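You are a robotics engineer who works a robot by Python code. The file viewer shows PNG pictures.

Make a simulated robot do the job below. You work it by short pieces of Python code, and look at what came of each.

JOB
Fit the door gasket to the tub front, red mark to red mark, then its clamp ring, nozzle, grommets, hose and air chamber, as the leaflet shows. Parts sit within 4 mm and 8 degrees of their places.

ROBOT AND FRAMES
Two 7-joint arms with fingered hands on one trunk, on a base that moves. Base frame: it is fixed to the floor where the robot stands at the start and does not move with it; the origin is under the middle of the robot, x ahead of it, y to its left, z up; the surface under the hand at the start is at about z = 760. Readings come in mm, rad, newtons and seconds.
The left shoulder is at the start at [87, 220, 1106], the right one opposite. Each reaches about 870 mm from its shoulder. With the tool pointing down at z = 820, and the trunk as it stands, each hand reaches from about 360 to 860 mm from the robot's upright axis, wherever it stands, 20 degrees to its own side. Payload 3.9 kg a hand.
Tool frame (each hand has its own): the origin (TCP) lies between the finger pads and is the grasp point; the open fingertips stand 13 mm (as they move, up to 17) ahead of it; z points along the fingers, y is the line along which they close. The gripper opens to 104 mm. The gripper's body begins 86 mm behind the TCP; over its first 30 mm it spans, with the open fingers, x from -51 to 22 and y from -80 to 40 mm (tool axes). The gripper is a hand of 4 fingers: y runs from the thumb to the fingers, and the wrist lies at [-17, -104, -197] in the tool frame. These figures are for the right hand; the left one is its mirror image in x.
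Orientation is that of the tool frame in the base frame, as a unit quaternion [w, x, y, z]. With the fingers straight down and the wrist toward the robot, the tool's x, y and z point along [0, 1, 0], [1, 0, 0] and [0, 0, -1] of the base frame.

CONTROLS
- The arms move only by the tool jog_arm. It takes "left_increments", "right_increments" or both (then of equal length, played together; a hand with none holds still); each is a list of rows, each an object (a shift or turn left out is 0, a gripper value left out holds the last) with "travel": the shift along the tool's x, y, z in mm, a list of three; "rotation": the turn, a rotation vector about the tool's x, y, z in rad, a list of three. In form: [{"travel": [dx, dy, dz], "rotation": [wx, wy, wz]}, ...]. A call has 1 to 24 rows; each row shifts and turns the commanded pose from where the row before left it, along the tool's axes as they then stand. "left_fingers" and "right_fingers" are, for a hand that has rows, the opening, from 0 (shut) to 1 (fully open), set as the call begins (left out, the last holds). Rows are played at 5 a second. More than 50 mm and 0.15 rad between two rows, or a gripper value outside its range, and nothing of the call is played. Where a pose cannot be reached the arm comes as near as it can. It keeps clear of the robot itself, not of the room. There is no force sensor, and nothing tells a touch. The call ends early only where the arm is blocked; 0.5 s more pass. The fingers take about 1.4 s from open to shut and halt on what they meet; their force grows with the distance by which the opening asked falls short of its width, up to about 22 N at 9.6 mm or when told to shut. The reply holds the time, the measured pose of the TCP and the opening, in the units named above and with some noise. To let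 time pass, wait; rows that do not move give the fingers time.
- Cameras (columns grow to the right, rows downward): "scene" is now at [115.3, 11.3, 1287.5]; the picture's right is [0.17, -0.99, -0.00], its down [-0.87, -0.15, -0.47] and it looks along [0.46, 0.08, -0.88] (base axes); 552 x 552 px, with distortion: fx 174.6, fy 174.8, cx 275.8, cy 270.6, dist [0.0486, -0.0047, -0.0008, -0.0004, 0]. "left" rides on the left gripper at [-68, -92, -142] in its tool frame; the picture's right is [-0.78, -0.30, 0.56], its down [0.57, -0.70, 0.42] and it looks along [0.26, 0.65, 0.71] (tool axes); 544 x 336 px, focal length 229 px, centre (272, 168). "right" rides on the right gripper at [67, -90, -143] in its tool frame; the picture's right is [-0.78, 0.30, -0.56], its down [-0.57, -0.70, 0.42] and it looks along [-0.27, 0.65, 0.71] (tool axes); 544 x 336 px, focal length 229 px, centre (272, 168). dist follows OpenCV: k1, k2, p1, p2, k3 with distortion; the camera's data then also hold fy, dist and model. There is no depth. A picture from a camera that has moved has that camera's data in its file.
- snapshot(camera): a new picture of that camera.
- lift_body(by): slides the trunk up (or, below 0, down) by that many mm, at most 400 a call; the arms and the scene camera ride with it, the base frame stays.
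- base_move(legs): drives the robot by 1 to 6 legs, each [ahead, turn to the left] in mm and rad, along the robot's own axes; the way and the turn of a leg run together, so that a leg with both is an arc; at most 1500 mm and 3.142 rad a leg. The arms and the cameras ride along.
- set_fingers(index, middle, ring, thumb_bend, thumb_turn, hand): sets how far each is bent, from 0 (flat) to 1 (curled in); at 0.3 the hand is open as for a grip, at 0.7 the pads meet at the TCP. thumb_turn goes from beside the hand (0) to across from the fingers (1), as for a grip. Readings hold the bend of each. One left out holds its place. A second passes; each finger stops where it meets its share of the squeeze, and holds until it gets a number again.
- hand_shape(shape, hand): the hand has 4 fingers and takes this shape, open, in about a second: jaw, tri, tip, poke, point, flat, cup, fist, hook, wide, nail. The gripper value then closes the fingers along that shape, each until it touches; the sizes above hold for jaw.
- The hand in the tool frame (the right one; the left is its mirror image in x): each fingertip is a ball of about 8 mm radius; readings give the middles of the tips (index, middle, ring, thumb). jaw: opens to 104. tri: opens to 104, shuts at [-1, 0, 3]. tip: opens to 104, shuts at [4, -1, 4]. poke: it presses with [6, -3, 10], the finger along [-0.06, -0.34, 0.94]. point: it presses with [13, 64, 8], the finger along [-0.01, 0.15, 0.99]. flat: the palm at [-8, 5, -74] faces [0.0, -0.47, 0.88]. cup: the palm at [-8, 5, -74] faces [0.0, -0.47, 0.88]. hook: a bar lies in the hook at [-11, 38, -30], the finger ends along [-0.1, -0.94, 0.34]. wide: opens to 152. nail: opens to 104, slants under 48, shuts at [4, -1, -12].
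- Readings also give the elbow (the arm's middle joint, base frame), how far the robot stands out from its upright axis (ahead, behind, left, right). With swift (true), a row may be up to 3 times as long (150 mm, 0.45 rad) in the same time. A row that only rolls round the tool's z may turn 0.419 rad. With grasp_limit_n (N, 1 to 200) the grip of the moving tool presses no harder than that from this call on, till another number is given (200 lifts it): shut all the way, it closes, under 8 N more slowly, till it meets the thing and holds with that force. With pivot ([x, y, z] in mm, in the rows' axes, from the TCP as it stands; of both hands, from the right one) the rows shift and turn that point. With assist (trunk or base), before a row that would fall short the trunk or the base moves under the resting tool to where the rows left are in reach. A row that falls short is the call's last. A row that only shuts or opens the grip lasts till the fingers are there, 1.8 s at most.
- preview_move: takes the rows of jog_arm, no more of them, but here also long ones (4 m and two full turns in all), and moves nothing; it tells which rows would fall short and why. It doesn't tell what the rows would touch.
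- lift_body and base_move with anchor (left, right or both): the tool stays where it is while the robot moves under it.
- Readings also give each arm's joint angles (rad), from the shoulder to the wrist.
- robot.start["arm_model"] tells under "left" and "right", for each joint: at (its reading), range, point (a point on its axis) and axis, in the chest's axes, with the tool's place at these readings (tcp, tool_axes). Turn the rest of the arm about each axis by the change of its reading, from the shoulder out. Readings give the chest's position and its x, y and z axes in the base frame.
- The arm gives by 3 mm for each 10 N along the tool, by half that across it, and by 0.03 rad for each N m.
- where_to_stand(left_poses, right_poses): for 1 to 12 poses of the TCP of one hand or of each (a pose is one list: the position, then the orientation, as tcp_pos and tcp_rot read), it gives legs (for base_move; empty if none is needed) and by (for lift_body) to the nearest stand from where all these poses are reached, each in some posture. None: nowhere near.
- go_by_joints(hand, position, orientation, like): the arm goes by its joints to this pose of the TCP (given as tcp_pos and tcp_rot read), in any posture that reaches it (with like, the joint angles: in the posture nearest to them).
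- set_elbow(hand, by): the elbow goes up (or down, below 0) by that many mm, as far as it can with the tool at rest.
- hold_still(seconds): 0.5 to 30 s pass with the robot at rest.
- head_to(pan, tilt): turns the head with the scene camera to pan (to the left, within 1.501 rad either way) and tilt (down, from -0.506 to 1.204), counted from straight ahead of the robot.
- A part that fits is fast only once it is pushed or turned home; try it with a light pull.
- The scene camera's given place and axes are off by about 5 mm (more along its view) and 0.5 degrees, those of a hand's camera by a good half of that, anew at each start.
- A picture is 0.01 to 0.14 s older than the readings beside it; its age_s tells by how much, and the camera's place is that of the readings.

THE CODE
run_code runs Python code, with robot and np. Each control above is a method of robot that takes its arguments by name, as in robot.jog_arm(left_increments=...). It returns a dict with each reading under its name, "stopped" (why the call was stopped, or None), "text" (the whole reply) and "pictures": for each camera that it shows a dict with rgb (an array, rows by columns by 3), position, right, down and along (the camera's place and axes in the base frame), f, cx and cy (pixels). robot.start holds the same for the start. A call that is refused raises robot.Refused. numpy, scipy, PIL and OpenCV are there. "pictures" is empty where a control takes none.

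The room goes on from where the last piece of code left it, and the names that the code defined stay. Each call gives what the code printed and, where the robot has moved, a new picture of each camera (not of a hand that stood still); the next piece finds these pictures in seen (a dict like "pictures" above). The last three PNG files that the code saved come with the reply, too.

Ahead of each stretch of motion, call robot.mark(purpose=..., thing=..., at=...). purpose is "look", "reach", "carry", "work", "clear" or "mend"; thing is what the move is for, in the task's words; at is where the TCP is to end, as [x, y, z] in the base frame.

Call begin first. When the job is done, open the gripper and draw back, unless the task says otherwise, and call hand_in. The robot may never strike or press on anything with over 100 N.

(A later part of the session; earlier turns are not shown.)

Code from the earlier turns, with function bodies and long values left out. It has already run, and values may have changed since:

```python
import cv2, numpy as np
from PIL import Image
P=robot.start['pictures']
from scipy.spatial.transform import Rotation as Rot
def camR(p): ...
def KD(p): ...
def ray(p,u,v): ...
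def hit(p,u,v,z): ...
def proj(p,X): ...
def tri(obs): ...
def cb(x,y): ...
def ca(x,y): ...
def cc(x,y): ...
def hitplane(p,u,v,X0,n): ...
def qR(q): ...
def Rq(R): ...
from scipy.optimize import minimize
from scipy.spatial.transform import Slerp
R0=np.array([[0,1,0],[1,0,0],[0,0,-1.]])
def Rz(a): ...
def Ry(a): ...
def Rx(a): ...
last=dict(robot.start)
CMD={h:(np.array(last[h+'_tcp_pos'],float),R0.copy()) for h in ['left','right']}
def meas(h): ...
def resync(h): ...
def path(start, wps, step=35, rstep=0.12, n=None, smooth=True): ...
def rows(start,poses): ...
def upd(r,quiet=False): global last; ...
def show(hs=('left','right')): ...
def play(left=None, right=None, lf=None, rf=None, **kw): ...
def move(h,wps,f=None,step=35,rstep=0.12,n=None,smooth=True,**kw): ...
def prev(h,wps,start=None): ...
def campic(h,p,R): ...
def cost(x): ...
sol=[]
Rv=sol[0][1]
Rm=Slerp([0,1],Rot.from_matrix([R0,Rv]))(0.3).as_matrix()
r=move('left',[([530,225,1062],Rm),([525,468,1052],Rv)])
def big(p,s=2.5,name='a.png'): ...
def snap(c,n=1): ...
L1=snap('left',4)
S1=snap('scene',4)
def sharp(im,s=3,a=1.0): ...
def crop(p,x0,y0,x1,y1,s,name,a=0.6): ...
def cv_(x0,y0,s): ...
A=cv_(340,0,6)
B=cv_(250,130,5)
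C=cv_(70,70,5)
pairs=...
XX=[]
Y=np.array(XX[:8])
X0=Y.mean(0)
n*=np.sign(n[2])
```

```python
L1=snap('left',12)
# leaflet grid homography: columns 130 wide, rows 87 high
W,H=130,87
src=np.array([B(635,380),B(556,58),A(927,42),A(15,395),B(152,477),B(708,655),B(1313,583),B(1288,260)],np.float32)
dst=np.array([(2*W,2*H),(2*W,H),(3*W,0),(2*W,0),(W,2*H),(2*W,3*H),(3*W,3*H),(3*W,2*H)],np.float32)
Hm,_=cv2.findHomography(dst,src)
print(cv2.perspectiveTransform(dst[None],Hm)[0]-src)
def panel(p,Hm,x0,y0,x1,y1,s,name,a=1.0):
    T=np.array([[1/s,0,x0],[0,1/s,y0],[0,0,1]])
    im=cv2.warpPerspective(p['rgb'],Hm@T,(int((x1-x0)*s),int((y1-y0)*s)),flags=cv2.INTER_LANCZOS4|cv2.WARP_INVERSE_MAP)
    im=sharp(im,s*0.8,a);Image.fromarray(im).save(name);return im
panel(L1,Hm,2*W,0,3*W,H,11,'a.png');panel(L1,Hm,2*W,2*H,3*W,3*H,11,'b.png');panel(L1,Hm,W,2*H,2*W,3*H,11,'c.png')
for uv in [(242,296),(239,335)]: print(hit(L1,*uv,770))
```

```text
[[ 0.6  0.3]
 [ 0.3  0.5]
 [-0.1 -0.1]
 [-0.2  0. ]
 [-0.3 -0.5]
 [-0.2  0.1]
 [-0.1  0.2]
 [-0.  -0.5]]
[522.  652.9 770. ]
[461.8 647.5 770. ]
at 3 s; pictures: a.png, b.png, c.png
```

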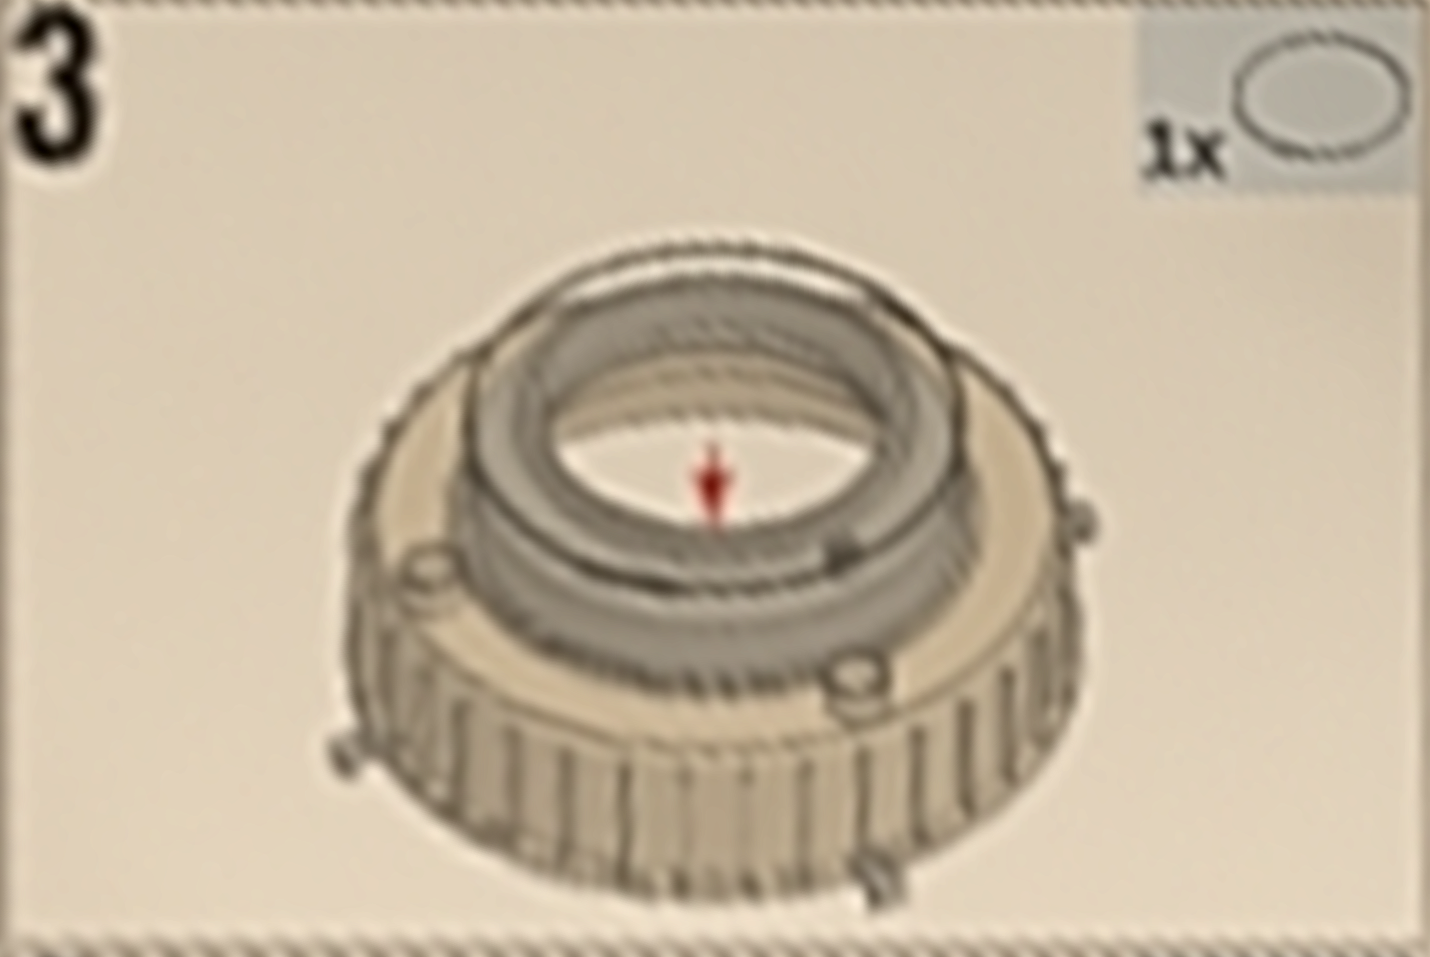

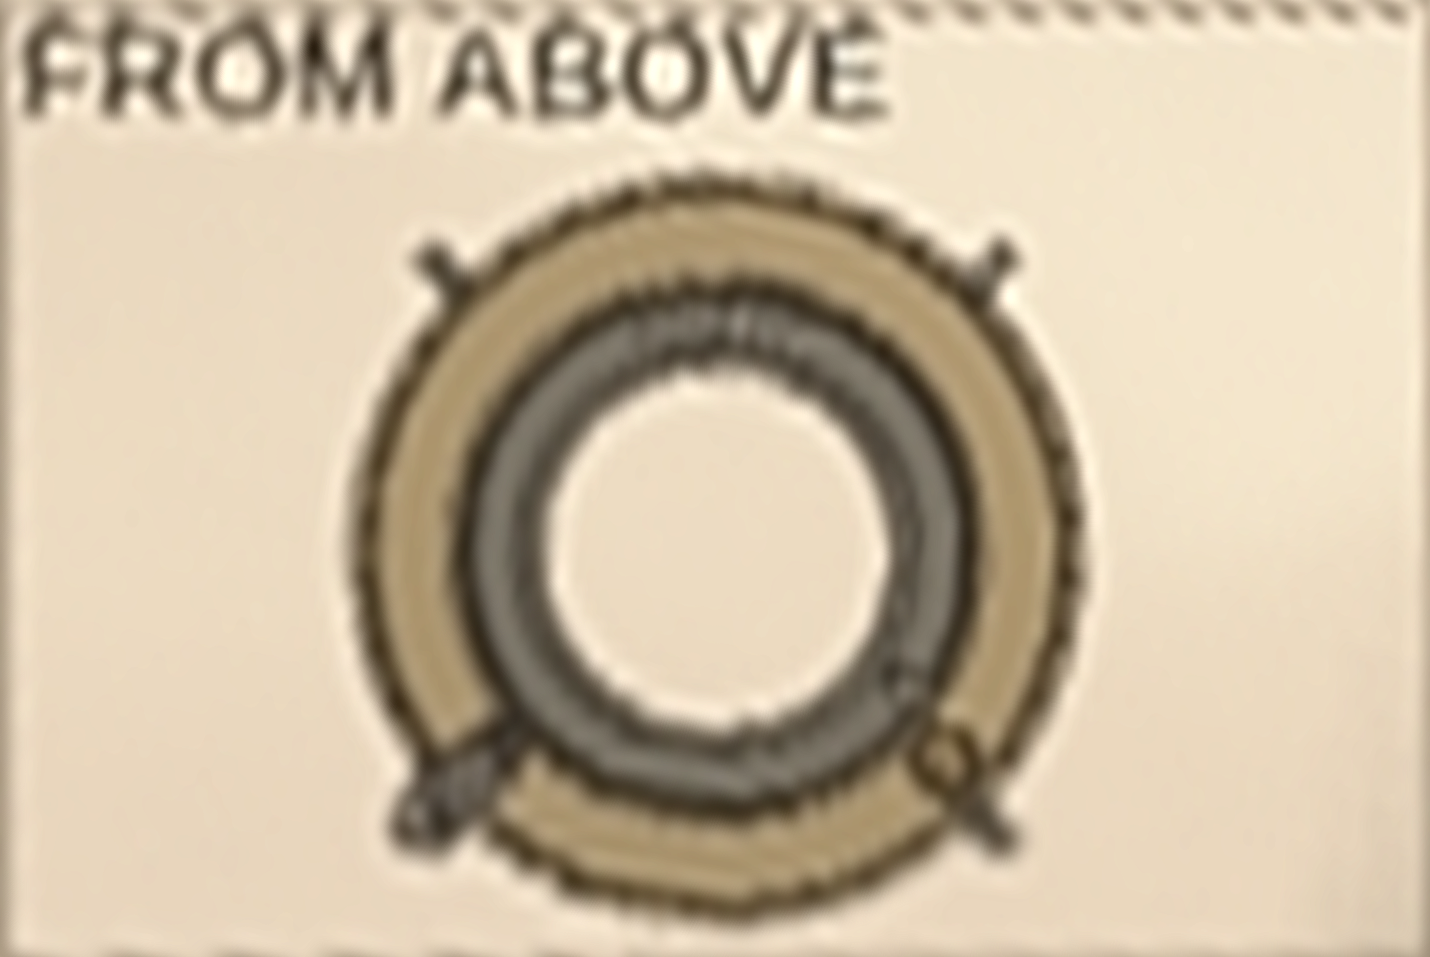

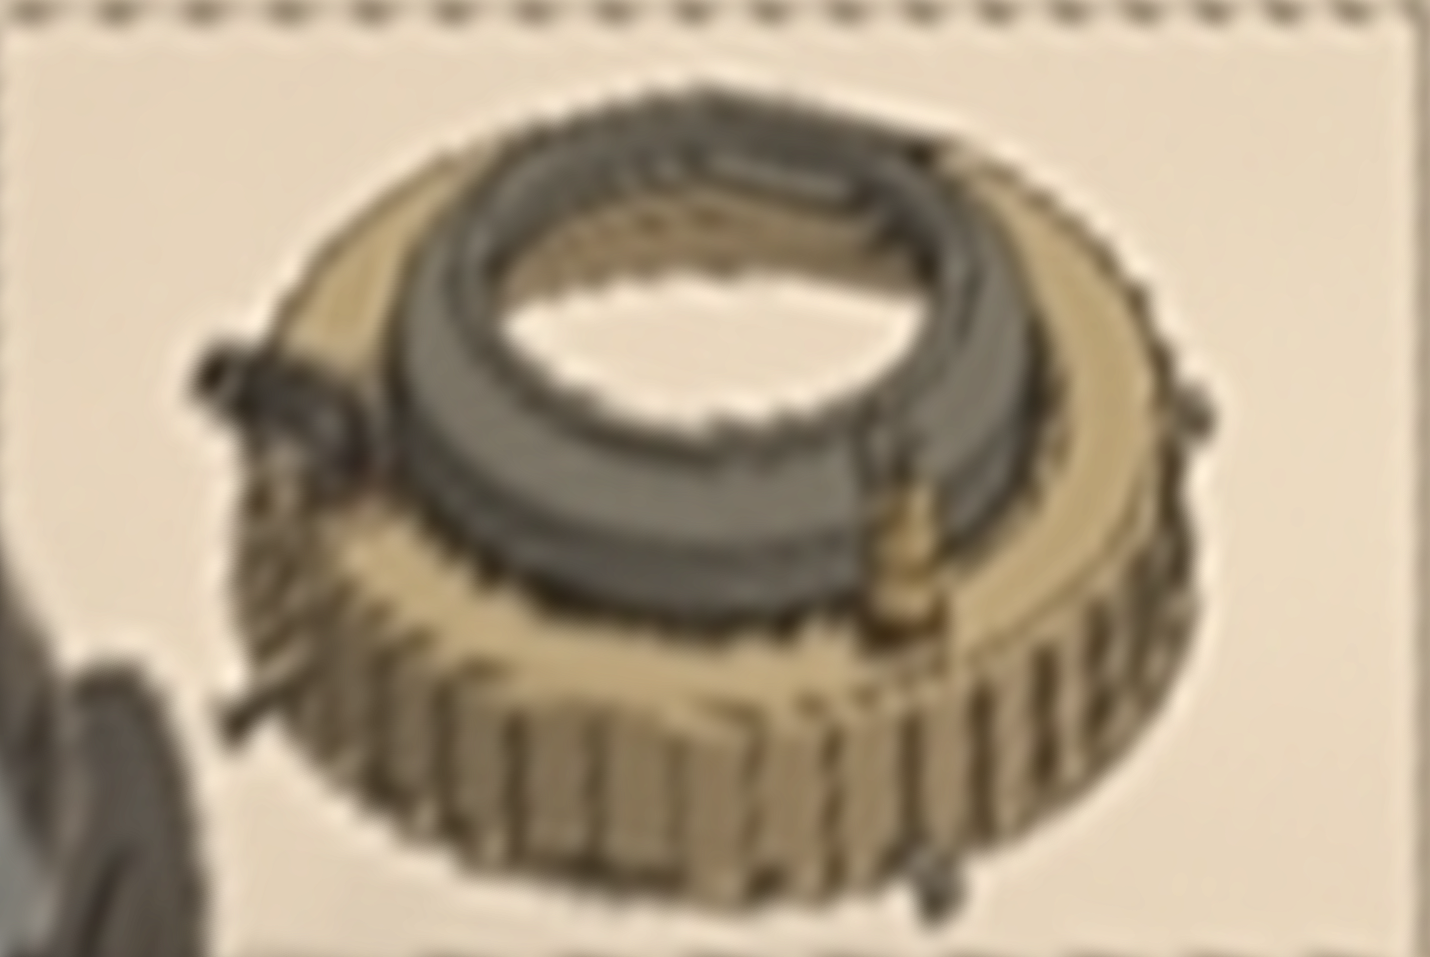

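```python
S1=snap('scene',10);R1=snap('right',6)
crop(S1,80,200,220,320,9,'a.png');crop(S1,210,170,395,335,7,'b.png');crop(R1,0,60,340,336,4,'c.png')
```

```text
at 3 s; pictures: a.png, b.png, c.png
```

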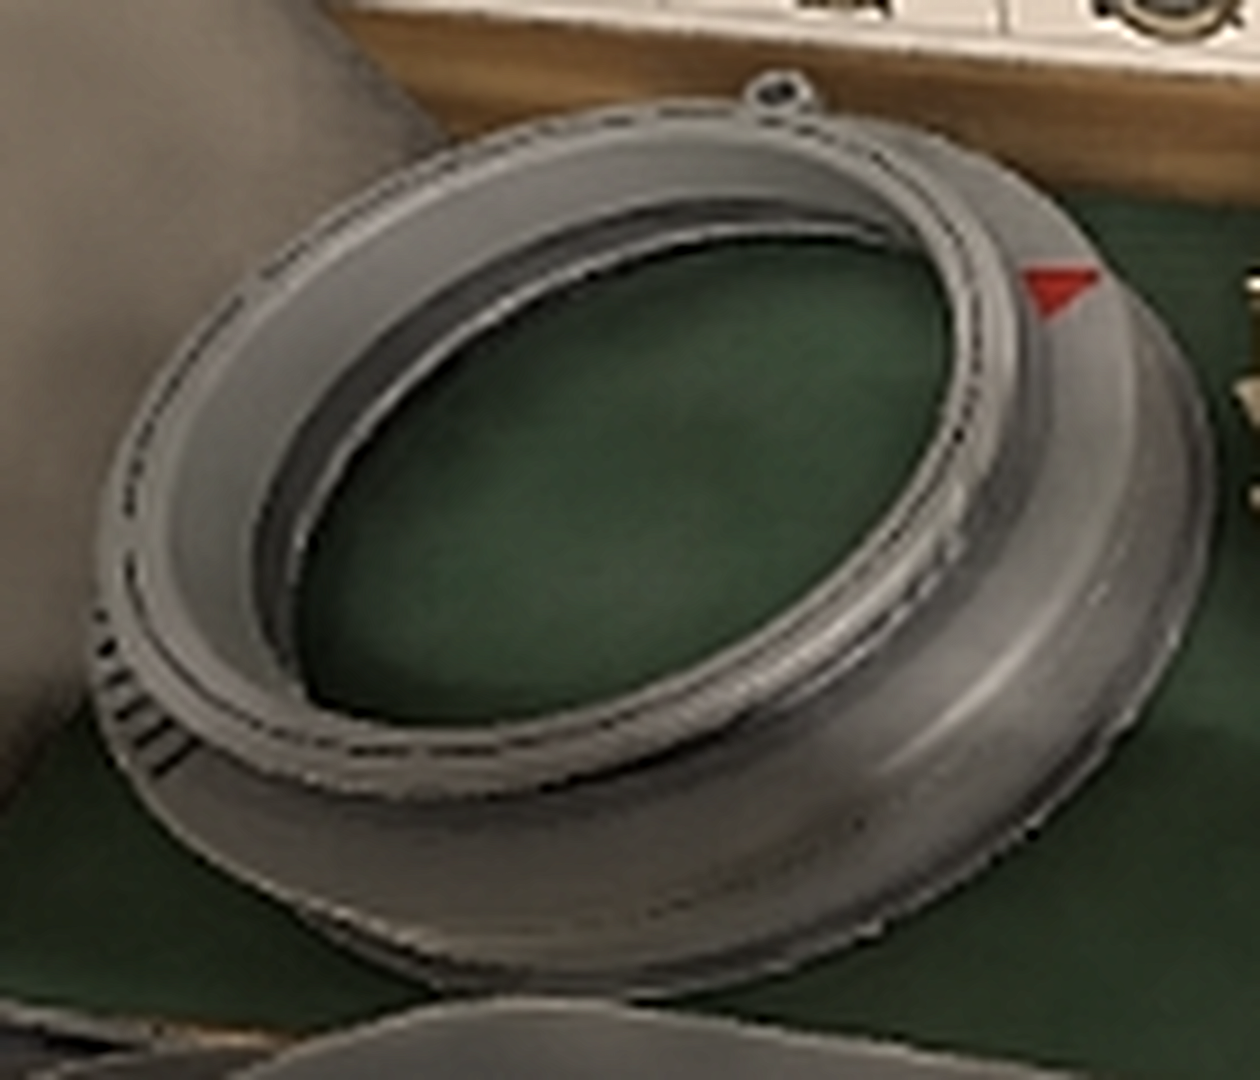

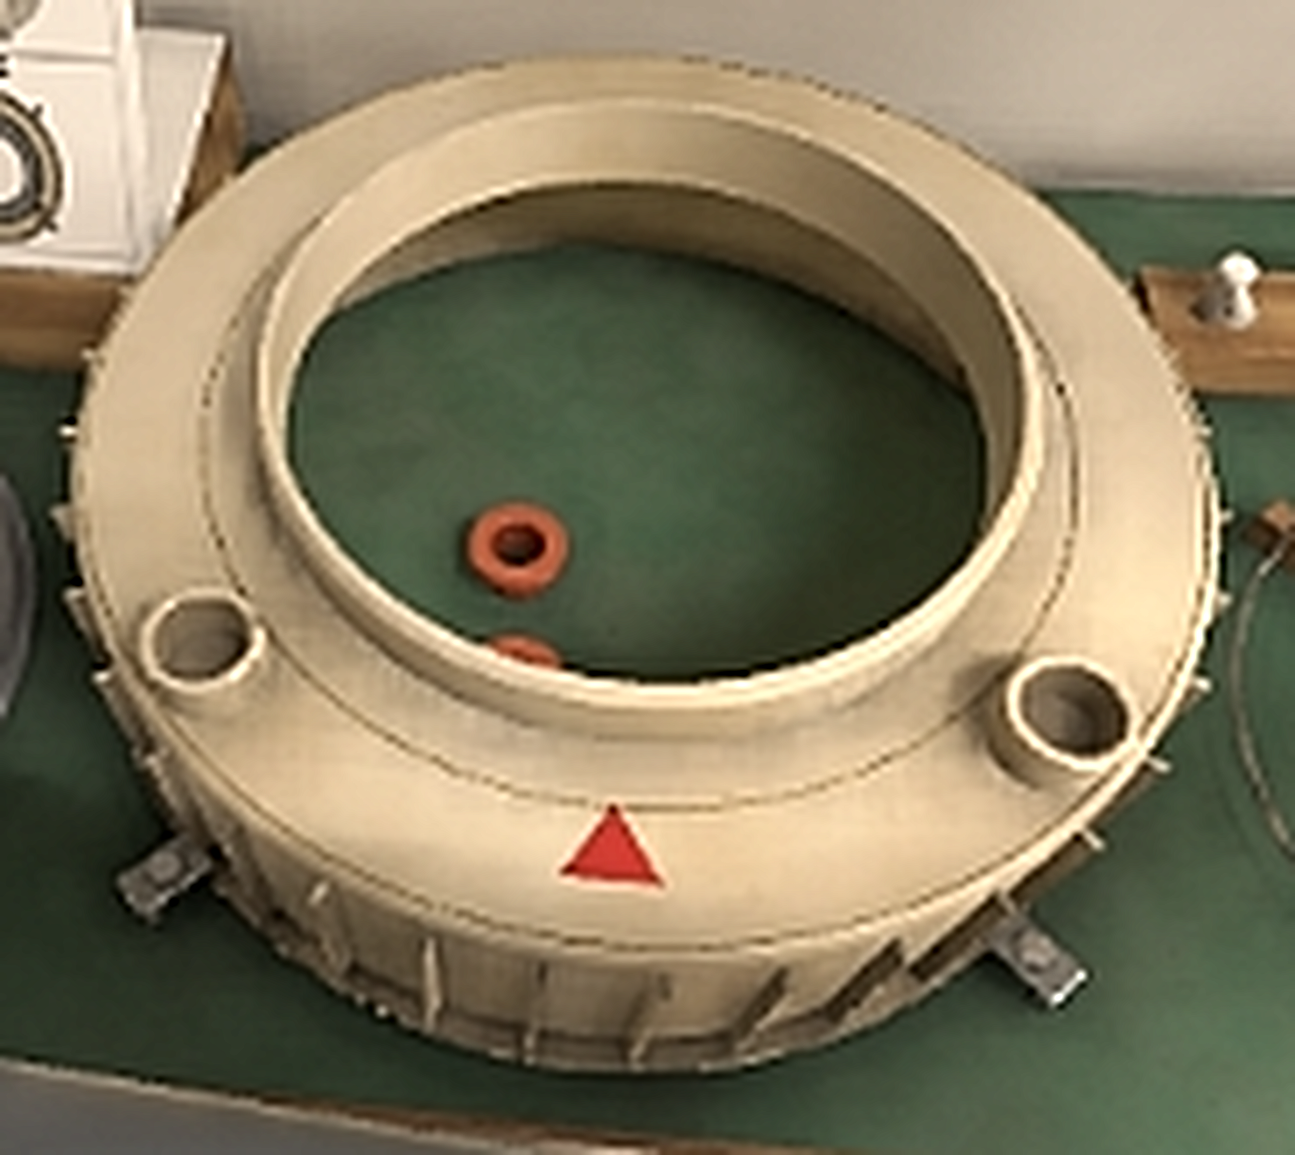

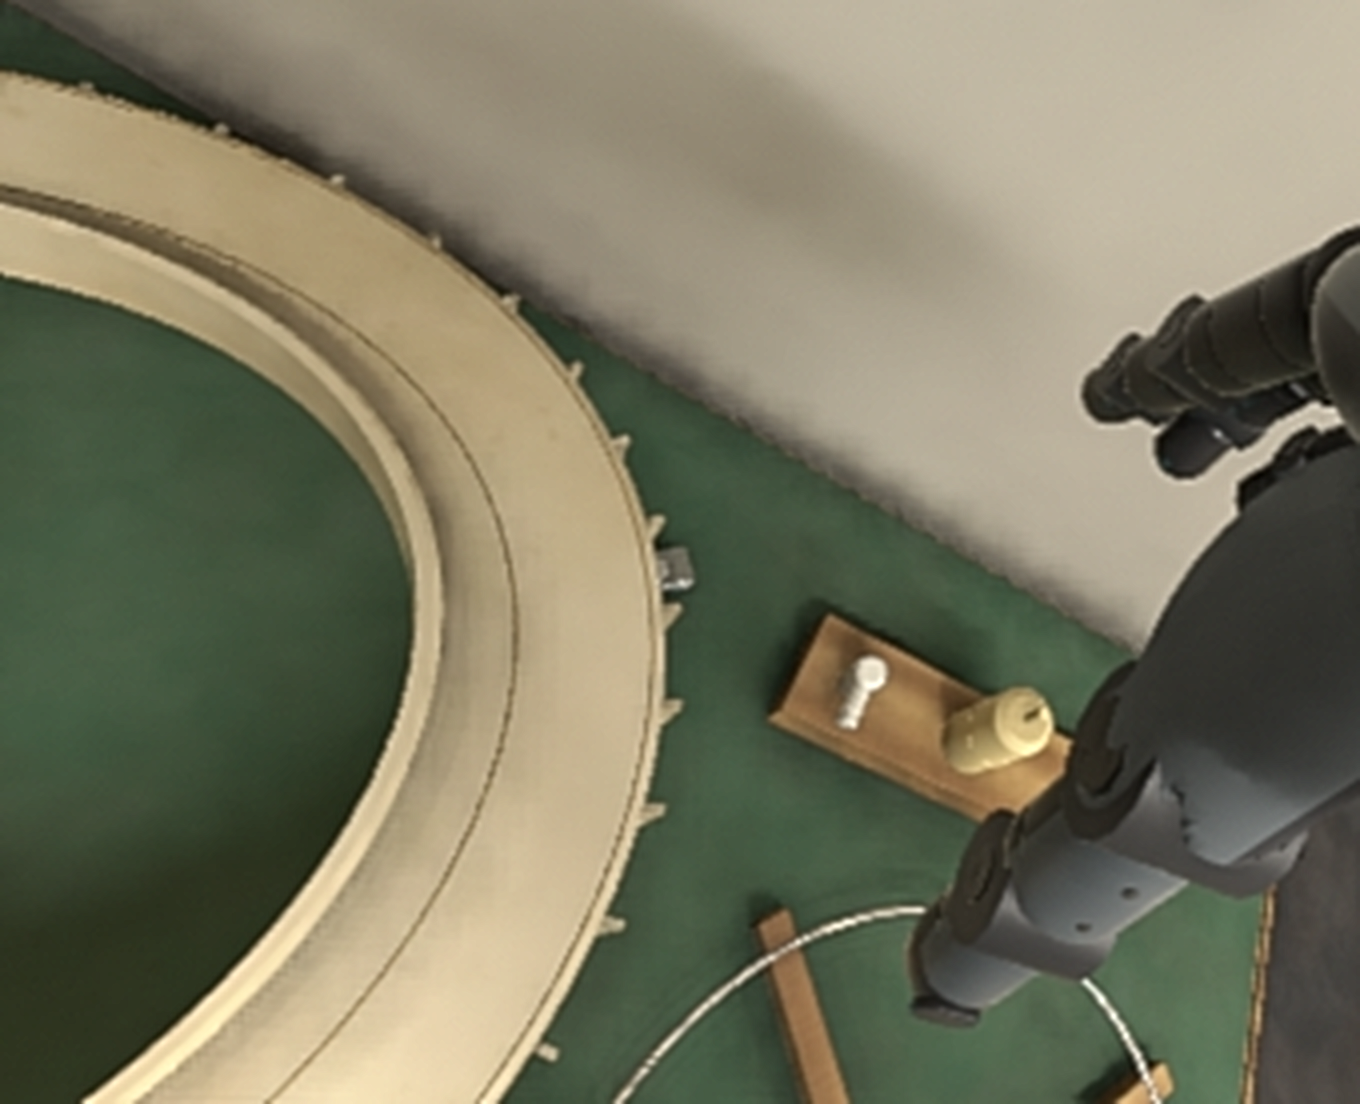

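```python
from scipy.optimize import least_squares
def circ(c,z,r,N=360):
    t=np.linspace(0,2*np.pi,N,endpoint=False);return np.c_[c[0]+r*np.cos(t),c[1]+r*np.sin(t),np.full(N,z)]
def rays(p,uv):
    K,D=KD(p)
    x=cv2.undistortPointsIter(np.array(uv,float).reshape(-1,1,2),K,D,None,None,(3,100,1e-9))[:,0]
    d=np.c_[x,np.ones(len(x))]@camR(p).T; return d/np.linalg.norm(d,axis=1)[:,None]
def hits(p,uv,z):
    d=rays(p,uv);o=np.array(p['position'],float);return o+d*((z-o[2])/d[:,2])[:,None]
def fitc(obs,x0,fixz=None):
    def f(x):
        z=x[3] if fixz is None else fixz
        return np.concatenate([np.linalg.norm(hits(p,uv,z)[:,:2]-x[:2],axis=1)-x[2] for p,uv in obs]+[[0*x[3]]])
    r=least_squares(f,x0); 
    if fixz is not None: r.x[3]=fixz
    return r.x,round(float(np.sqrt(np.mean(r.fun**2))),2)
def overlay(p,curves,x0,y0,x1,y1,s,name,pts=(),a=0.6,gain=1):
    im=crop(p,x0,y0,x1,y1,s,name,a).copy()
    if gain!=1: im=(255*(im/255.)**(1/gain)).astype(np.uint8)
    cols=[(255,0,0),(0,255,255),(255,255,0),(255,0,255),(0,255,0),(0,100,255)]
    def vis(X): 
        Xc=(np.atleast_2d(X)-p['position'])@camR(p); return Xc[:,2]>0.3*np.linalg.norm(Xc,axis=1)
    for i,X in enumerate(curves):
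        X=np.atleast_2d(X);X=X[vis(X)]
        if not len(X): continue
        for u,v in proj(p,X): cv2.circle(im,(int((u-x0+.5)*s),int((v-y0+.5)*s)),1,cols[i%6],-1)
    for X in pts:
        u,v=proj(p,X)[0];cv2.drawMarker(im,(int((u-x0+.5)*s),int((v-y0+.5)*s)),(0,255,0),cv2.MARKER_CROSS,14,1)
    Image.fromarray(im).save(name)
G=cv_(80,200,9);T=cv_(210,170,7);Rr=cv_(0,60,4)
L0=P['left']
crop(L0,290,50,544,336,4,'a.png')
tline_S=[T(*a) for a in [(203,430),(210,520),(350,718),(470,780),(613,805),(760,803),(900,760),(1000,680),(1050,590),(1078,480),(1062,385),(250,285)]]
tline_R=[Rr(*a) for a in [(10,188),(150,230),(300,298),(420,380),(490,480),(516,600),(507,720),(450,860),(360,1000),(275,1095)]]
print('line',fitc([(S1,tline_S),(R1,tline_R)],[450,0,170,880]))
trim_S=[T(*a) for a in [(262,380),(270,460),(340,570),(470,652),(620,688),(760,686),(900,636),(1000,545),(1036,430),(1000,290),(900,180),(680,100),(500,120),(350,200)]]
trim_R=[Rr(*a) for a in [(5,207),(150,255),(270,322),(370,425),(420,530),(427,640),(395,760),(320,890),(220,1000),(110,1095)]]
print('rim',fitc([(S1,trim_S),(R1,trim_R)],[450,0,150,900]))
gl_S=[G(*a) for a in [(128,570),(133,480),(200,345),(300,250),(470,155),(680,112),(800,120),(900,178),(965,280),(968,400),(930,510),(800,640),(620,725),(440,750),(290,728),(190,665)]]
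gl_L=[(x/2.5-0.3,y/2.5-0.3) for x,y in [(760,828),(810,805),(880,795),(950,805),(1010,828)]]
print('gasket top line',fitc([(S1,gl_S),(L1,gl_L)],[350,420,130,860]))
gb=[G(*a) for a in [(1213,470),(1195,600),(1130,715),(1035,825),(880,930),(700,987),(400,975),(1180,370)]]
for z in (760,770,780): print('gasket bottom',fitc([(S1,gb)],[350,420,170,z],z))
crop(L1,250,270,480,336,6,'b.png')
```

```text
line (array([469.3,  -0. , 179.1, 889.8]), 2.6)
rim (array([468.1,  -0.5, 150.1, 926.2]), 2.15)
gasket top line (array([356.3, 439.3, 123.9, 866.5]), 1.87)
gasket bottom (array([361.1, 452.1, 174.2, 760. ]), 0.8)
gasket bottom (array([356.4, 443.7, 170.9, 770. ]), 0.79)
gasket bottom (array([351.7, 435.4, 167.6, 780. ]), 0.77)
at 3 s; pictures: a.png, b.png
```

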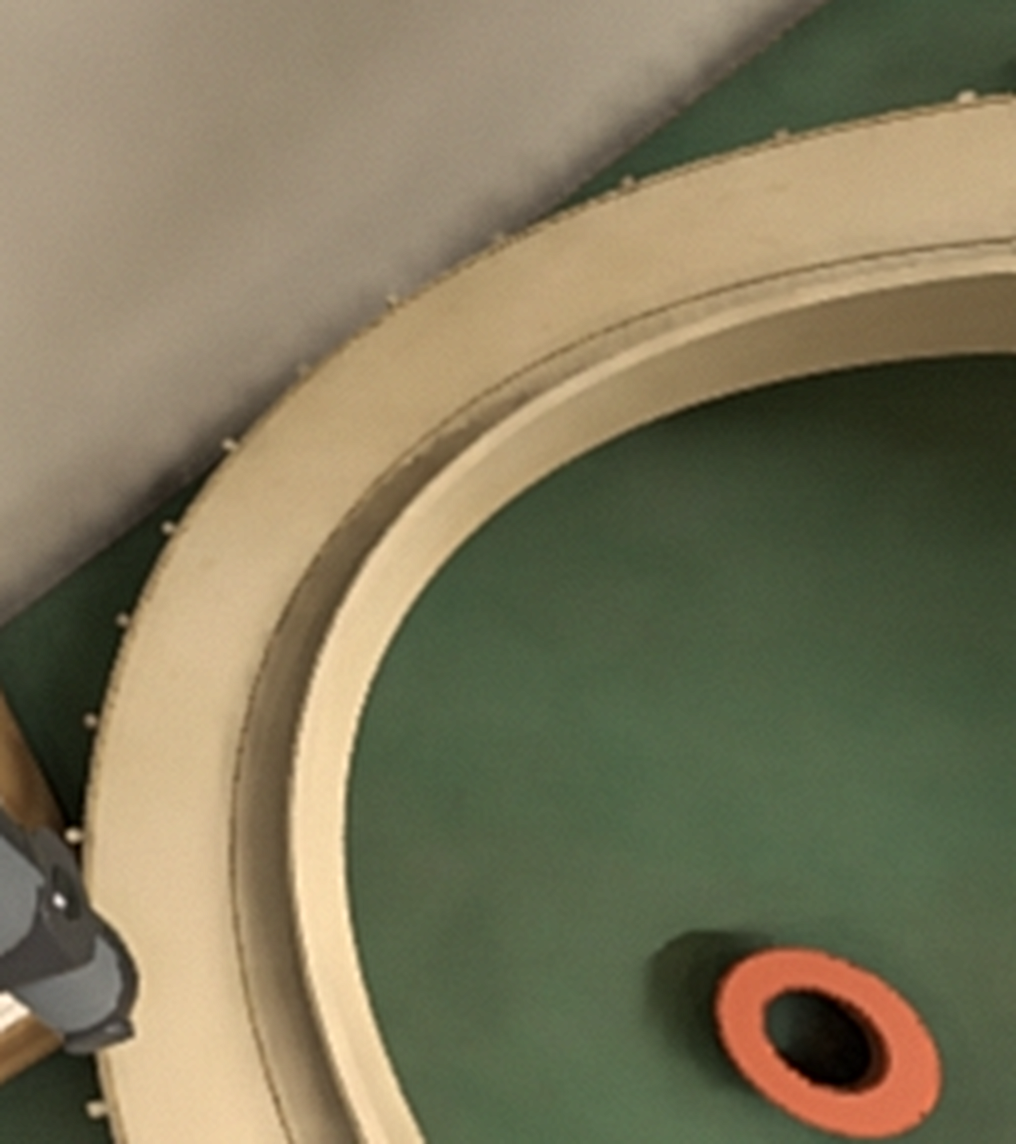

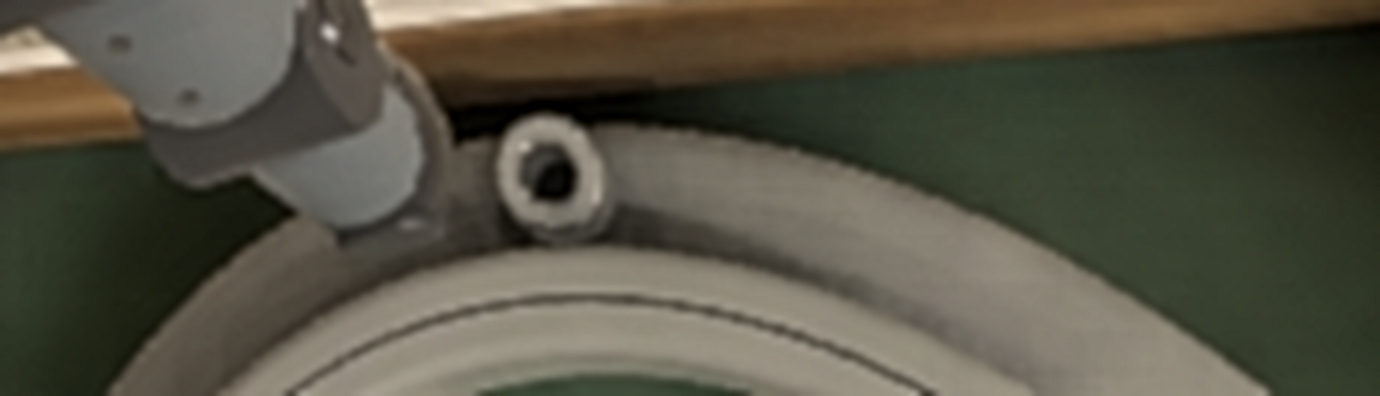

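```python
AM=robot.start['arm_model']
def rotm(a,t):
    a=np.asarray(a);K=np.array([[0,-a[2],a[1]],[a[2],0,-a[0]],[-a[1],a[0],0]]);return np.eye(3)+np.sin(t)*K+(1-np.cos(t))*K@K
AMn={h:dict(at=np.array(AM[h]['at']),pt=np.array(AM[h]['point']),ax=np.array(AM[h]['axis'])/np.linalg.norm(AM[h]['axis'],axis=1)[:,None],rg=np.array(AM[h]['range']),tcp=np.array(AM[h]['tcp']),R=R0) for h in AM}
def fk(h,q,chest=(0,0,1096.7)):
    m=AMn[h];R=np.eye(3);t=np.array(chest,float);pts=[];axs=[]
    for i in range(7):
        pts.append(R@m['pt'][i]+t);axs.append(R@m['ax'][i])
        Q=rotm(m['ax'][i],q[i]-m['at'][i]);t=t+R@(m['pt'][i]-Q@m['pt'][i]);R=R@Q
    return R@m['tcp']+t,R@m['R'],np.array(pts),np.array(axs)
print(fk('left',last['left_joint angles'])[:2],meas('left'))
def ik(h,p,R,q0,chest=(0,0,1096.7),it=60,center=0.15):
    q=np.array(q0,float);rg=AMn[h]['rg'];mid=rg.mean(1);hw=(rg[:,1]-rg[:,0])/2
    for k in range(it):
        x,Q,pts,axs=fk(h,q,chest)
        e=np.r_[(np.array(p)-x)/300,Rot.from_matrix(R@Q.T).as_rotvec()]
        J=np.r_[np.cross(axs,x-pts).T/300,axs.T]
        Ji=J.T@np.linalg.inv(J@J.T+1e-4*np.eye(6))
        g=-((q-mid)/hw)**5*center*(k<it-8)
        dq=Ji@e+(np.eye(7)-Ji@J)@g
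        q=np.clip(q+dq*min(1,0.3/max(1e-9,np.abs(dq).max())),rg[:,0]+.02,rg[:,1]-.02)
    x,Q,pts,axs=fk(h,q,chest)
    err=np.linalg.norm(x-p)+100*Rot.from_matrix(R@Q.T).magnitude()
    return q,err,np.min(np.minimum(q-rg[:,0],rg[:,1]-q)),pts
def U(a): return np.array([np.cos(np.radians(a)),np.sin(np.radians(a)),0.])
gc=np.array([357,441,0.]);tc=np.array([469,0,0.])
for z in (830,840,850): print('gasket mark',[np.degrees(np.arctan2(*(hit(S1,*G(*a),z)-gc)[1::-1])).round(1) for a in [(1100,272),(1033,295)]],[np.linalg.norm((hit(S1,*G(*a),z)-gc)[:2]).round(1) for a in [(1100,272),(1033,295)]])
print('tub mark',[hit(S1,*T(*a),890) for a in [(613,803),(612,879)]])
for lift in (0,120,240):
  for b0 in (95,110,125):
    print('lift',lift,'b0',b0)
    ql=last['left_joint angles'];qr=last['right_joint angles'];ch=(0,0,1096.7+lift)
    for c,z,b in [(gc,960,b0-50),(gc,855,b0),(gc,1040,b0-10),((gc+tc)/2,1050,b0-64),(tc,1040,b0-128),(tc,975,b0-128)]:
        o=[]
        ql,e,m,pl=ik('left',c+124*U(b)+[0,0,z],Rz(b)@R0,ql,ch);qr,e2,m2,pr=ik('right',c-124*U(b)+[0,0,z],Rz(b)@R0,qr,ch)
        print('  ',b,z,'L',round(e,1),round(m,2),np.round(ql,1),pl[3].round(),'R',round(e2,1),round(m2,2),np.round(qr,1),pr[3].round())
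```

```text
.4  1.7  1.2 -1.2  1.6] [ 321.  -62. 1210.]
   95 855 L 0.0 0.24 [-0.7  1.3  0.4  2.2  0.7 -1.8  2. ] [ -10.  500. 1050.] R 0.0 0.51 [ 1.6  0.1 -1.4  1.6  1.5 -0.8  0.2] [ 368. -133. 1104.]
   85 1040 L 0.0 0.07 [-0.7  1.5  1.   2.2  1.1 -1.9  1.7] [  15.  509. 1113.] R 0.0 0.61 [ 1.8  0.2 -1.1  1.7  1.6 -1.   0.4] [ 362. -138. 1189.]
   31 1050 L 0.0 0.29 [-0.4  2.2  0.7  2.2  1.5 -1.2  1.5] [ 131.  444. 1274.] R 0.0 0.16 [ 2.1  0.7 -1.2  2.4  1.4 -1.3  1.7] [ 330. -247. 1283.]
   -33 1040 L 200.8 0.02 [-1.   2.5  1.4  1.8  1.6 -0.8  0.9] [ 229.  389. 1263.] R 0.0 0.29 [ 2.4  0.7 -1.5  2.2  1.9 -1.6  2.5] [ 265. -221. 1358.]
   -33 975 L 211.5 0.02 [-1.1  2.5  1.4  1.9  1.4 -0.7  1. ] [ 238.  394. 1246.] R 0.0 0.24 [ 2.4  0.6 -1.6  2.3  1.8 -1.5  2.6] [ 286. -200. 1339.]
lift 0 b0 110
   60 960 L 0.0 0.32 [-0.5  1.4  0.6  2.2  0.9 -1.6  1.3] [  16.  507. 1062.] R 0.0 0.48 [ 1.8  0.1 -1.3  1.8  1.1 -1.1  1.2] [ 353. -104. 1173.]
   110 855 L 0.0 0.13 [-0.7  1.4  0.5  2.3  0.9 -1.9  2.3] [ -13.  502. 1070.] R 0.0 0.38 [ 1.5 -0.  -1.2  1.3  1.7 -1.  -0.4] [ 356. -107. 1071.]
   100 1040 L 13.1 0.02 [-1.   1.5  1.2  2.2  1.2 -2.   1.9] [   2.  504. 1140.] R 0.0 0.52 [ 1.8  0.1 -1.   1.4  1.7 -1.1 -0.1] [ 362. -122. 1163.]
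   46 1050 L 0.0 0.27 [-0.4  2.2  0.6  2.2  1.5 -1.4  1.8] [ 125.  447. 1272.] R 0.0 0.1 [ 1.8  0.8 -1.2  2.4  1.4 -1.3  1.3] [ 343. -300. 1236.]
   -18 1040 L 190.8 0.02 [-1.   2.5  1.4  1.8  1.5 -0.9  1.1] [ 229.  389. 1263.] R 0.0 0.07 [ 2.3  0.9 -1.5  2.4  1.8 -1.5  2.3] [ 272. -281. 1341.]
   -18 975 L 202.0 0.02 [-1.1  2.5  1.3  1.9  1.3 -0.9  1.3] [ 238.  394. 1246.] R 3.1 0.02 [ 2.2  0.8 -1.6  2.5  1.6 -1.5  2.5] [ 300. -261. 1320.]
lift 0 b0 125
   75 960 L 0.0 0.27 [-0.6  1.4  0.7  2.2  0.9 -1.7  1.6] [   7.  507. 1073.] R 0.0 0.54 [ 1.7  0.1 -1.3  1.8  1.2 -1.   0.8] [ 368. -132. 1138.]
   125 855 L 0.0 0.04 [-0.8  1.4  0.5  2.3  1.  -2.   2.5] [ -14.  503. 1088.] R 0.0 0.09 [ 1.6 -0.3 -1.1  0.7  1.8 -1.2 -1. ] [ 313.  -33. 1082.]
   115 1040 L 57.8 0.02 [-1.1  1.5  1.4  2.2  1.4 -2.   2.2] [  -6.  500. 1160.] R 0.0 0.37 [ 1.8 -0.  -0.9  1.1  1.9 -1.3 -0.5] [ 344.  -80. 1161.]
   61 1050 L 0.0 0.24 [-0.3  2.2  0.6  2.3  1.6 -1.6  2. ] [ 120.  448. 1273.] R 0.0 0.13 [ 1.7  0.9 -1.1  2.4  1.5 -1.2  0.9] [ 342. -336. 1200.]
   -3 1040 L 178.8 0.02 [-1.   2.5  1.4  1.8  1.5 -1.1  1.4] [ 229.  389. 1263.] R 66.2 0.02 [ 2.1  1.1 -1.3  2.5  1.6 -1.5  2.1] [ 276. -354. 1298.]
   -3 975 L 190.3 0.02 [-1.1  2.5  1.3  1.9  1.3 -1.   1.5] [ 238.  394. 1246.] R 106.4 0.02 [ 2.   1.  -1.5  2.5  1.3 -1.5  2.2] [ 306. -348. 1264.]
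lift 120 b0 95
   45 960 L 0.0 0.38 [-0.4  1.1  0.3  2.1  0.6 -1.4  1.1] [  14.  481. 1094.] R 0.0 0.23 [ 1.7 -0.2 -1.6  1.7  0.8 -1.2  1.6] [ 331.  -54. 1228.]
   95 855 L 0.0 0.29 [-0.4  0.8  0.1  2.   0.2 -1.7  1.7] [  -9.  434. 1032.] R 0.0 0.39 [ 1.4 -0.  -1.6  1.4  1.3 -0.6  0.1] [ 353. -118. 1161.]
   85 1040 L 0.0 0.23 [-0.7  1.3  0.6  2.2  0.8 -1.8  1.7] [  -3.  504. 1184.] R 0.0 0.56 [ 1.7  0.2 -1.3  1.7  1.3 -0.9  0.5] [ 371. -140. 1249.]
   31 1050 L 0.0 0.21 [-0.6  2.3  0.5  2.3  1.2 -1.   1.8] [ 161.  436. 1387.] R 0.0 0.11 [ 1.8  0.5 -1.5  2.4  1.  -1.4  1.8] [ 372. -225. 1309.]
   -33 1040 L 234.0 0.02 [-1.1  2.5  1.3  1.9  1.3 -0.7  1.2] [ 239.  395. 1364.] R 0.0 0.23 [ 2.2  0.5 -1.7  2.3  1.7 -1.5  2.7] [ 315. -184. 1425.]
   -33 975 L 272.3 0.02 [-1.1  2.5  1.1  1.9  1.  -0.5  1.4] [ 239.  398. 1360.] R 0.0 0.18 [ 2.1  0.4 -1.8  2.3  1.5 -1.5  2.8] [ 346. -169. 1373.]
lift 120 b0 110
   60 960 L 0.0 0.36 [-0.4  1.1  0.3  2.1  0.5 -1.5  1.3] [   6.  484. 1104.] R 0.0 0.36 [ 1.5 -0.  -1.5  1.7  0.8 -1.1  1.2] [ 353. -101. 1191.]
   110 855 L 0.0 0.15 [-0.4  0.9  0.1  2.1  0.3 -1.9  2. ] [ -15.  447. 1050.] R 0.0 0.25 [ 1.3 -0.2 -1.4  1.1  1.6 -0.9 -0.6] [ 330.  -90. 1131.]
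   100 1040 L 0.0 0.11 [-0.8  1.4  0.7  2.3  0.9 -1.9  2. ] [ -10.  504. 1201.] R 0.0 0.5 [ 1.6  0.1 -1.2  1.5  1.5 -1.  -0.1] [ 368. -131. 1223.]
   46 1050 L 0.0 0.18 [-0.6  2.3  0.5  2.3  1.2 -1.2  2. ] [ 155.  440. 1386.] R 0.0 0.05 [ 1.5  0.7 -1.4  2.5  0.9 -1.3  1.4] [ 371. -291. 1251.]
   -18 1040 L 224.7 0.02 [-1.1  2.5  1.2  1.9  1.2 -0.8  1.4] [ 239.  396. 1363.] R 7.2 0.02 [ 2.1  0.7 -1.6  2.5  1.4 -1.5  2.6] [ 338. -249. 1390.]
   -18 975 L 263.4 0.02 [-1.1  2.5  1.1  1.9  1.  -0.7  1.6] [ 239.  398. 1360.] R 0.0 0.05 [ 1.8  0.6 -1.8  2.5  1.1 -1.6  2.6] [ 368. -240. 1322.]
lift 120 b0 125
   75 960 L 0.0 0.34 [-0.5  1.2  0.3  2.2  0.5 -1.6  1.6] [  -2.  488. 1120.] R 0.0 0.45 [ 1.4  0.  -1.4  1.7  0.9 -1.   0.8] [ 360. -133. 1167.]
   125 855 L 0.0 0.08 [-0.5  1.1  0.1  2.1  0.6 -1.9  2.5] [ -14.  477. 1100.] R 66.4 0.08 [ 1.3 -0.3 -1.   0.6  1.6 -1.2 -1.1] [ 306.  -51. 1133.]
   115 1040 L 2.1 0.02 [-0.9  1.4  0.8  2.3  1.1 -2.   2.3] [ -15.  503. 1224.] R 0.0 0.34 [ 1.6 -0.1 -1.1  1.2  1.7 -1.2 -0.6] [ 352.  -91. 1215.]
   61 1050 L 0.0 0.15 [-0.6  2.3  0.5  2.4  1.3 -1.3  2.2] [ 150.  442. 1387.] R 0.0 0.07 [ 1.4  0.8 -1.3  2.4  1.  -1.2  1. ] [ 355. -337. 1222.]
   -3 1040 L 212.8 0.02 [-1.1  2.5  1.2  1.9  1.2 -0.9  1.6] [ 239.  396. 1363.] R 101.6 0.02 [ 1.6  0.9 -1.5  2.5  1.  -1.7  2.2] [ 346. -344. 1293.]
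   -3 975 L 251.5 0.02 [-1.1  2.5  1.1  2.   1.  -0.8  1.8] [ 239.  398. 1360.] R 62.6 0.02 [ 1.4  0.8 -1.6  2.5  0.7 -1.8  2.2] [ 354. -337. 1211.]
lift 240 b0 95
   45 960 L 0.0 0.57 [-0.3  0.8  0.1  1.9  0.3 -1.2  1. ] [  12.  434. 1145.] R 0.0 0.11 [ 1.1 -0.3 -1.7  1.4  0.4 -1.2  1.4] [ 290.  -69. 1203.]
   95 855 L 0.0 0.58 [-0.3  0.3  0.2  1.7 -0.3 -1.4  1.5] [  20.  325. 1069.] R 0.0 0.2 [ 1.1 -0.2 -1.6  1.   1.2 -0.6 -0.2] [ 296.  -96. 1187.]
   85 1040 L 0.0 0.23 [-0.1  0.3  0.4  2.  -0.3 -1.8  1. ] [  75.  324. 1064.] R 0.0 0.44 [ 1.3  0.  -1.4  1.6  1.  -0.9  0.4] [ 354. -139. 1261.]
   31 1050 L 0.0 0.32 [ 0.1  0.2 -0.2  2.1 -0.2 -1.7  0.7] [ 132.  279. 1058.] R 0.0 0.26 [ 1.2  0.3 -1.6  2.3  0.4 -1.6  1.6] [ 355. -236. 1233.]
   -33 1040 L 0.0 0.69 [ 0.7  0.3 -0.8  1.7  0.4 -1.3  0.5] [ 284.  265. 1136.] R 0.0 0.18 [ 1.7  0.3 -1.8  2.2  1.2 -1.7  2.8] [ 379. -191. 1383.]
   -33 975 L 0.0 0.77 [ 0.7  0.4 -1.   1.6  0.4 -1.1  0.6] [ 283.  280. 1139.] R 0.0 0.2 [ 1.4  0.3 -1.8  2.1  0.9 -1.8  2.7] [ 373. -204. 1288.]
lift 240 b0 110
   60 960 L 0.0 0.57 [-0.3  0.8  0.1  1.9  0.2 -1.3  1.2] [   6.  429. 1142.] R 0.0 0.26 [ 1.1 -0.1 -1.6  1.5  0.5 -1.   1.1] [ 308. -110. 1193.]
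   110 855 L 0.0 0.45 [-0.2  0.2  0.3  1.7 -0.4 -1.6  1.6] [  27.  296. 1059.] R 262.3 0.02 [ 1.5 -0.4 -1.1  0.1  2.  -0.9 -1.6] [ 299.  -25. 1291.]
   100 1040 L 0.0 0.26 [ 0.2 -0.   0.7  2.  -0.7 -1.7  0.9] [ 143.  239. 1055.] R 1155.7 0.02 [ 2.9  0.   0.8  0.1  1.9 -2.  -3. ] [ 109.  -77. 1631.]
   46 1050 L 0.0 0.28 [ 0.1  0.  -0.1  2.1 -0.5 -1.7  0.7] [ 130.  222. 1052.] R 1354.2 0.02 [-1.1  1.9  2.5  0.1  2.8 -1.8 -3. ] [  58. -487. 1462.]
   -18 1040 L 0.0 0.59 [ 0.6  0.2 -0.8  1.7  0.2 -1.4  0.7] [ 268.  250. 1119.] R 1277.0 0.02 [-1.1  1.9  2.5  0.1  2.8 -2.  -3. ] [  57. -487. 1462.]
   -18 975 L 0.0 0.74 [ 0.6  0.3 -0.9  1.6  0.3 -1.2  0.8] [ 270.  275. 1125.] R 1320.1 0.02 [-1.1  1.9  2.5  0.1  2.8 -2.  -3. ] [  57. -487. 1462.]
lift 240 b0 125
   75 960 L 0.0 0.53 [-0.4  0.8  0.1  2.   0.1 -1.5  1.4] [   0.  423. 1137.] R 0.0 0.35 [ 1.1 -0.1 -1.5  1.5  0.6 -0.9  0.7] [ 319. -133. 1194.]
   125 855 L 0.0 0.34 [-0.2  0.1  0.4  1.7 -0.5 -1.7  1.7] [  43.  258. 1050.] R 158.8 0.13 [ 1.1 -0.3 -1.2  0.5  1.6 -1.  -1.3] [ 293.  -77. 1199.]
   115 1040 L 0.0 0.24 [ 0.3 -0.2  0.9  2.  -1.  -1.7  0.9] [ 184.  192. 1069.] R 0.0 0.25 [ 1.4 -0.1 -1.2  1.1  1.7 -1.  -0.7] [ 336.  -84. 1277.]
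   61 1050 L 0.0 0.23 [ 0.1 -0.1 -0.   2.1 -0.7 -1.8  0.8] [ 127.  196. 1053.] R 0.0 0.19 [ 1.   0.7 -1.4  2.3  0.6 -1.1  0.9] [ 327. -337. 1231.]
   -3 1040 L 0.0 0.48 [ 0.6  0.2 -0.7  1.7  0.  -1.5  0.8] [ 254.  237. 1107.] R 0.0 0.05 [ 0.5  0.5 -1.3  2.4 -0.1 -2.   1.5] [ 217. -325. 1104.]
   -3 975 L 0.0 0.65 [ 0.6  0.3 -0.9  1.6  0.1 -1.4  1. ] [ 256.  267. 1112.] R 0.0 0.31 [-0.   0.3 -1.2  2.2 -0.5 -1.7  1.1] [  73. -282. 1052.]
at 3 s; pictures: none, as the robot has not moved
```

```python
LH=np.linalg.lstsq(np.c_[np.array([(2*W,2*H),(2*W,H),(3*W,0),(2*W,0),(W,2*H),(2*W,3*H)]),np.ones(6)],np.array([XX[1],XX[2],XX[4],XX[5],XX[6],XX[7]]),rcond=None)[0]
def lp(a,b): return np.array([a,b,1.])@LH
print(lp(0,H),lp(W,H),lp(0,3*H),lp(W,3*H))
def handpts(h,p,R):
    s=1 if h=='right' else -1
    T_=np.array([[12*s,59,3],[-11*s,60,4],[-35*s,60,0],[0,-60,1],[-45*s,66,-40],[20*s,66,-40],[-45*s,35,-90],[-17*s,-104,-197],[67*s,-90,-143]])
    return p+T_@R.T
corn=np.array([lp(0,H),lp(W,H),lp(W,2.6*H),lp(0,2.6*H)])
def cost4(x):
    R=Rot.from_rotvec(x[3:]).as_matrix()@Rz(50)@R0;p=x[:3]*100
    uv=proj(campic('left',p,R),corn);c=0
    for u,v in uv: c+=max(0,u-535)**2+max(0,8-v)**2+max(0,v-328)**2+max(0,(305+max(0,v-180)*0.3 if v>100 else 230)-u)**2
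    ar=cv2.contourArea(uv.astype(np.float32));hp=handpts('left',p,R)
    return c/100-np.sqrt(ar)/5+25*np.sum(x[3:]**2)+np.sum(np.maximum(0,55-(hp-X0)@n)**2)/20+np.sum(np.maximum(0,hp[:,1]-(605+0.1*hp[:,0]-50))**2)/20
for x0 in ([5,5,10.5,0,0,0],[4.5,5.2,10,0,-.2,.3]):
    r=minimize(cost4,x0,method='Nelder-Mead',options=dict(maxiter=8000,maxfev=8000));r=minimize(cost4,r.x,method='Powell')
    R4=Rot.from_rotvec(r.x[3:]).as_matrix()@Rz(50)@R0;p4=r.x[:3]*100
    print(round(r.fun,1),p4,np.degrees(r.x[3:]),np.round(proj(campic('left',p4,R4),corn)).tolist(),campic('left',p4,R4)['position'],handpts('left',p4,R4).max(0))
def prev2(Lw,Rw):
    r=robot.preview_move(left_increments=rows(CMD['left'],[(np.array(p,float),R) for p,R in Lw]),right_increments=rows(CMD['right'],[(np.array(p,float),R) for p,R in Rw]));print(r['text']);return r
def grip2(c,z,b,db=0,r=124):
    return (np.array([c[0],c[1],z])+r*U(b-db),Rz(b-db)@R0),(np.array([c[0],c[1],z])-r*U(b+db),Rz(b+db)@R0)
for l0,l1 in [(60,235),(120,295)]:
  for b0 in (90,100):
    seq=[grip2(gc,920-l0,b0),grip2(gc,857-l0,b0),grip2((400,280),1032-l1,b0-25),grip2((450,120),1032-l1,b0-60),grip2((469,20),1032-l1,b0-100),grip2(tc,1032-l1,b0-128),grip2(tc,975-l1,b0-128)]
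    print(l0,b0);prev2([(p4,R4)]+[s[0] for s in seq],[([450,-40,1060],Rz(45)@R0)]+[s[1] for s in seq])
```

```text
[ 606.8  644.8 1003.2] [ 619.8  517.2 1001.1] [522.4 639.  857. ] [535.4 511.3 854.9]
-21.1 [443.9 524.7 977.5] [ 5.6 -0.9 13.5] [[280.0, 37.0], [392.0, 6.0], [392.0, 161.0], [303.0, 140.0]] [ 463.   397.5 1107.7] [ 491.   599.5 1164.8]
-21.1 [442.8 524.2 977.6] [ 5.2 -1.2 13.8] [[281.0, 36.0], [394.0, 6.0], [392.0, 160.0], [303.0, 140.0]] [ 461.7  398.1 1108.9] [ 489.4  599.3 1165.3]
60 90
every row is in reach
left fingertips at the last pose, as now bent (base frame): [[605.0, -122.0, 738.0], [620.0, -105.0, 737.0], [635.0, -86.0, 741.0], [519.0, -39.0, 740.0]]
right fingertips at the last pose, as now bent (base frame): [[425.0, 51.0, 737.0], [411.0, 32.0, 736.0], [396.0, 14.0, 740.0], [324.0, 115.0, 739.0]]
60 100
every row is in reach
left fingertips at the last pose, as now bent (base frame): [[624.0, -96.0, 738.0], [636.0, -76.0, 737.0], [647.0, -55.0, 741.0], [525.0, -30.0, 740.0]]
right fingertips at the last pose, as now bent (base frame): [[417.0, 42.0, 737.0], [407.0, 22.0, 736.0], [395.0, 1.0, 740.0], [306.0, 88.0, 739.0]]
120 90
every row is in reach
left fingertips at the last pose, as now bent (base frame): [[605.0, -122.0, 678.0], [620.0, -105.0, 677.0], [635.0, -86.0, 681.0], [519.0, -39.0, 680.0]]
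right fingertips at the last pose, as now bent (base frame): [[425.0, 51.0, 677.0], [411.0, 32.0, 676.0], [396.0, 14.0, 680.0], [324.0, 115.0, 679.0]]
120 100
every row is in reach
left fingertips at the last pose, as now bent (base frame): [[624.0, -96.0, 678.0], [636.0, -76.0, 677.0], [647.0, -55.0, 681.0], [525.0, -30.0, 680.0]]
right fingertips at the last pose, as now bent (base frame): [[417.0, 42.0, 677.0], [407.0, 22.0, 676.0], [395.0, 1.0, 680.0], [306.0, 88.0, 679.0]]
at 3 s; pictures: scene
```

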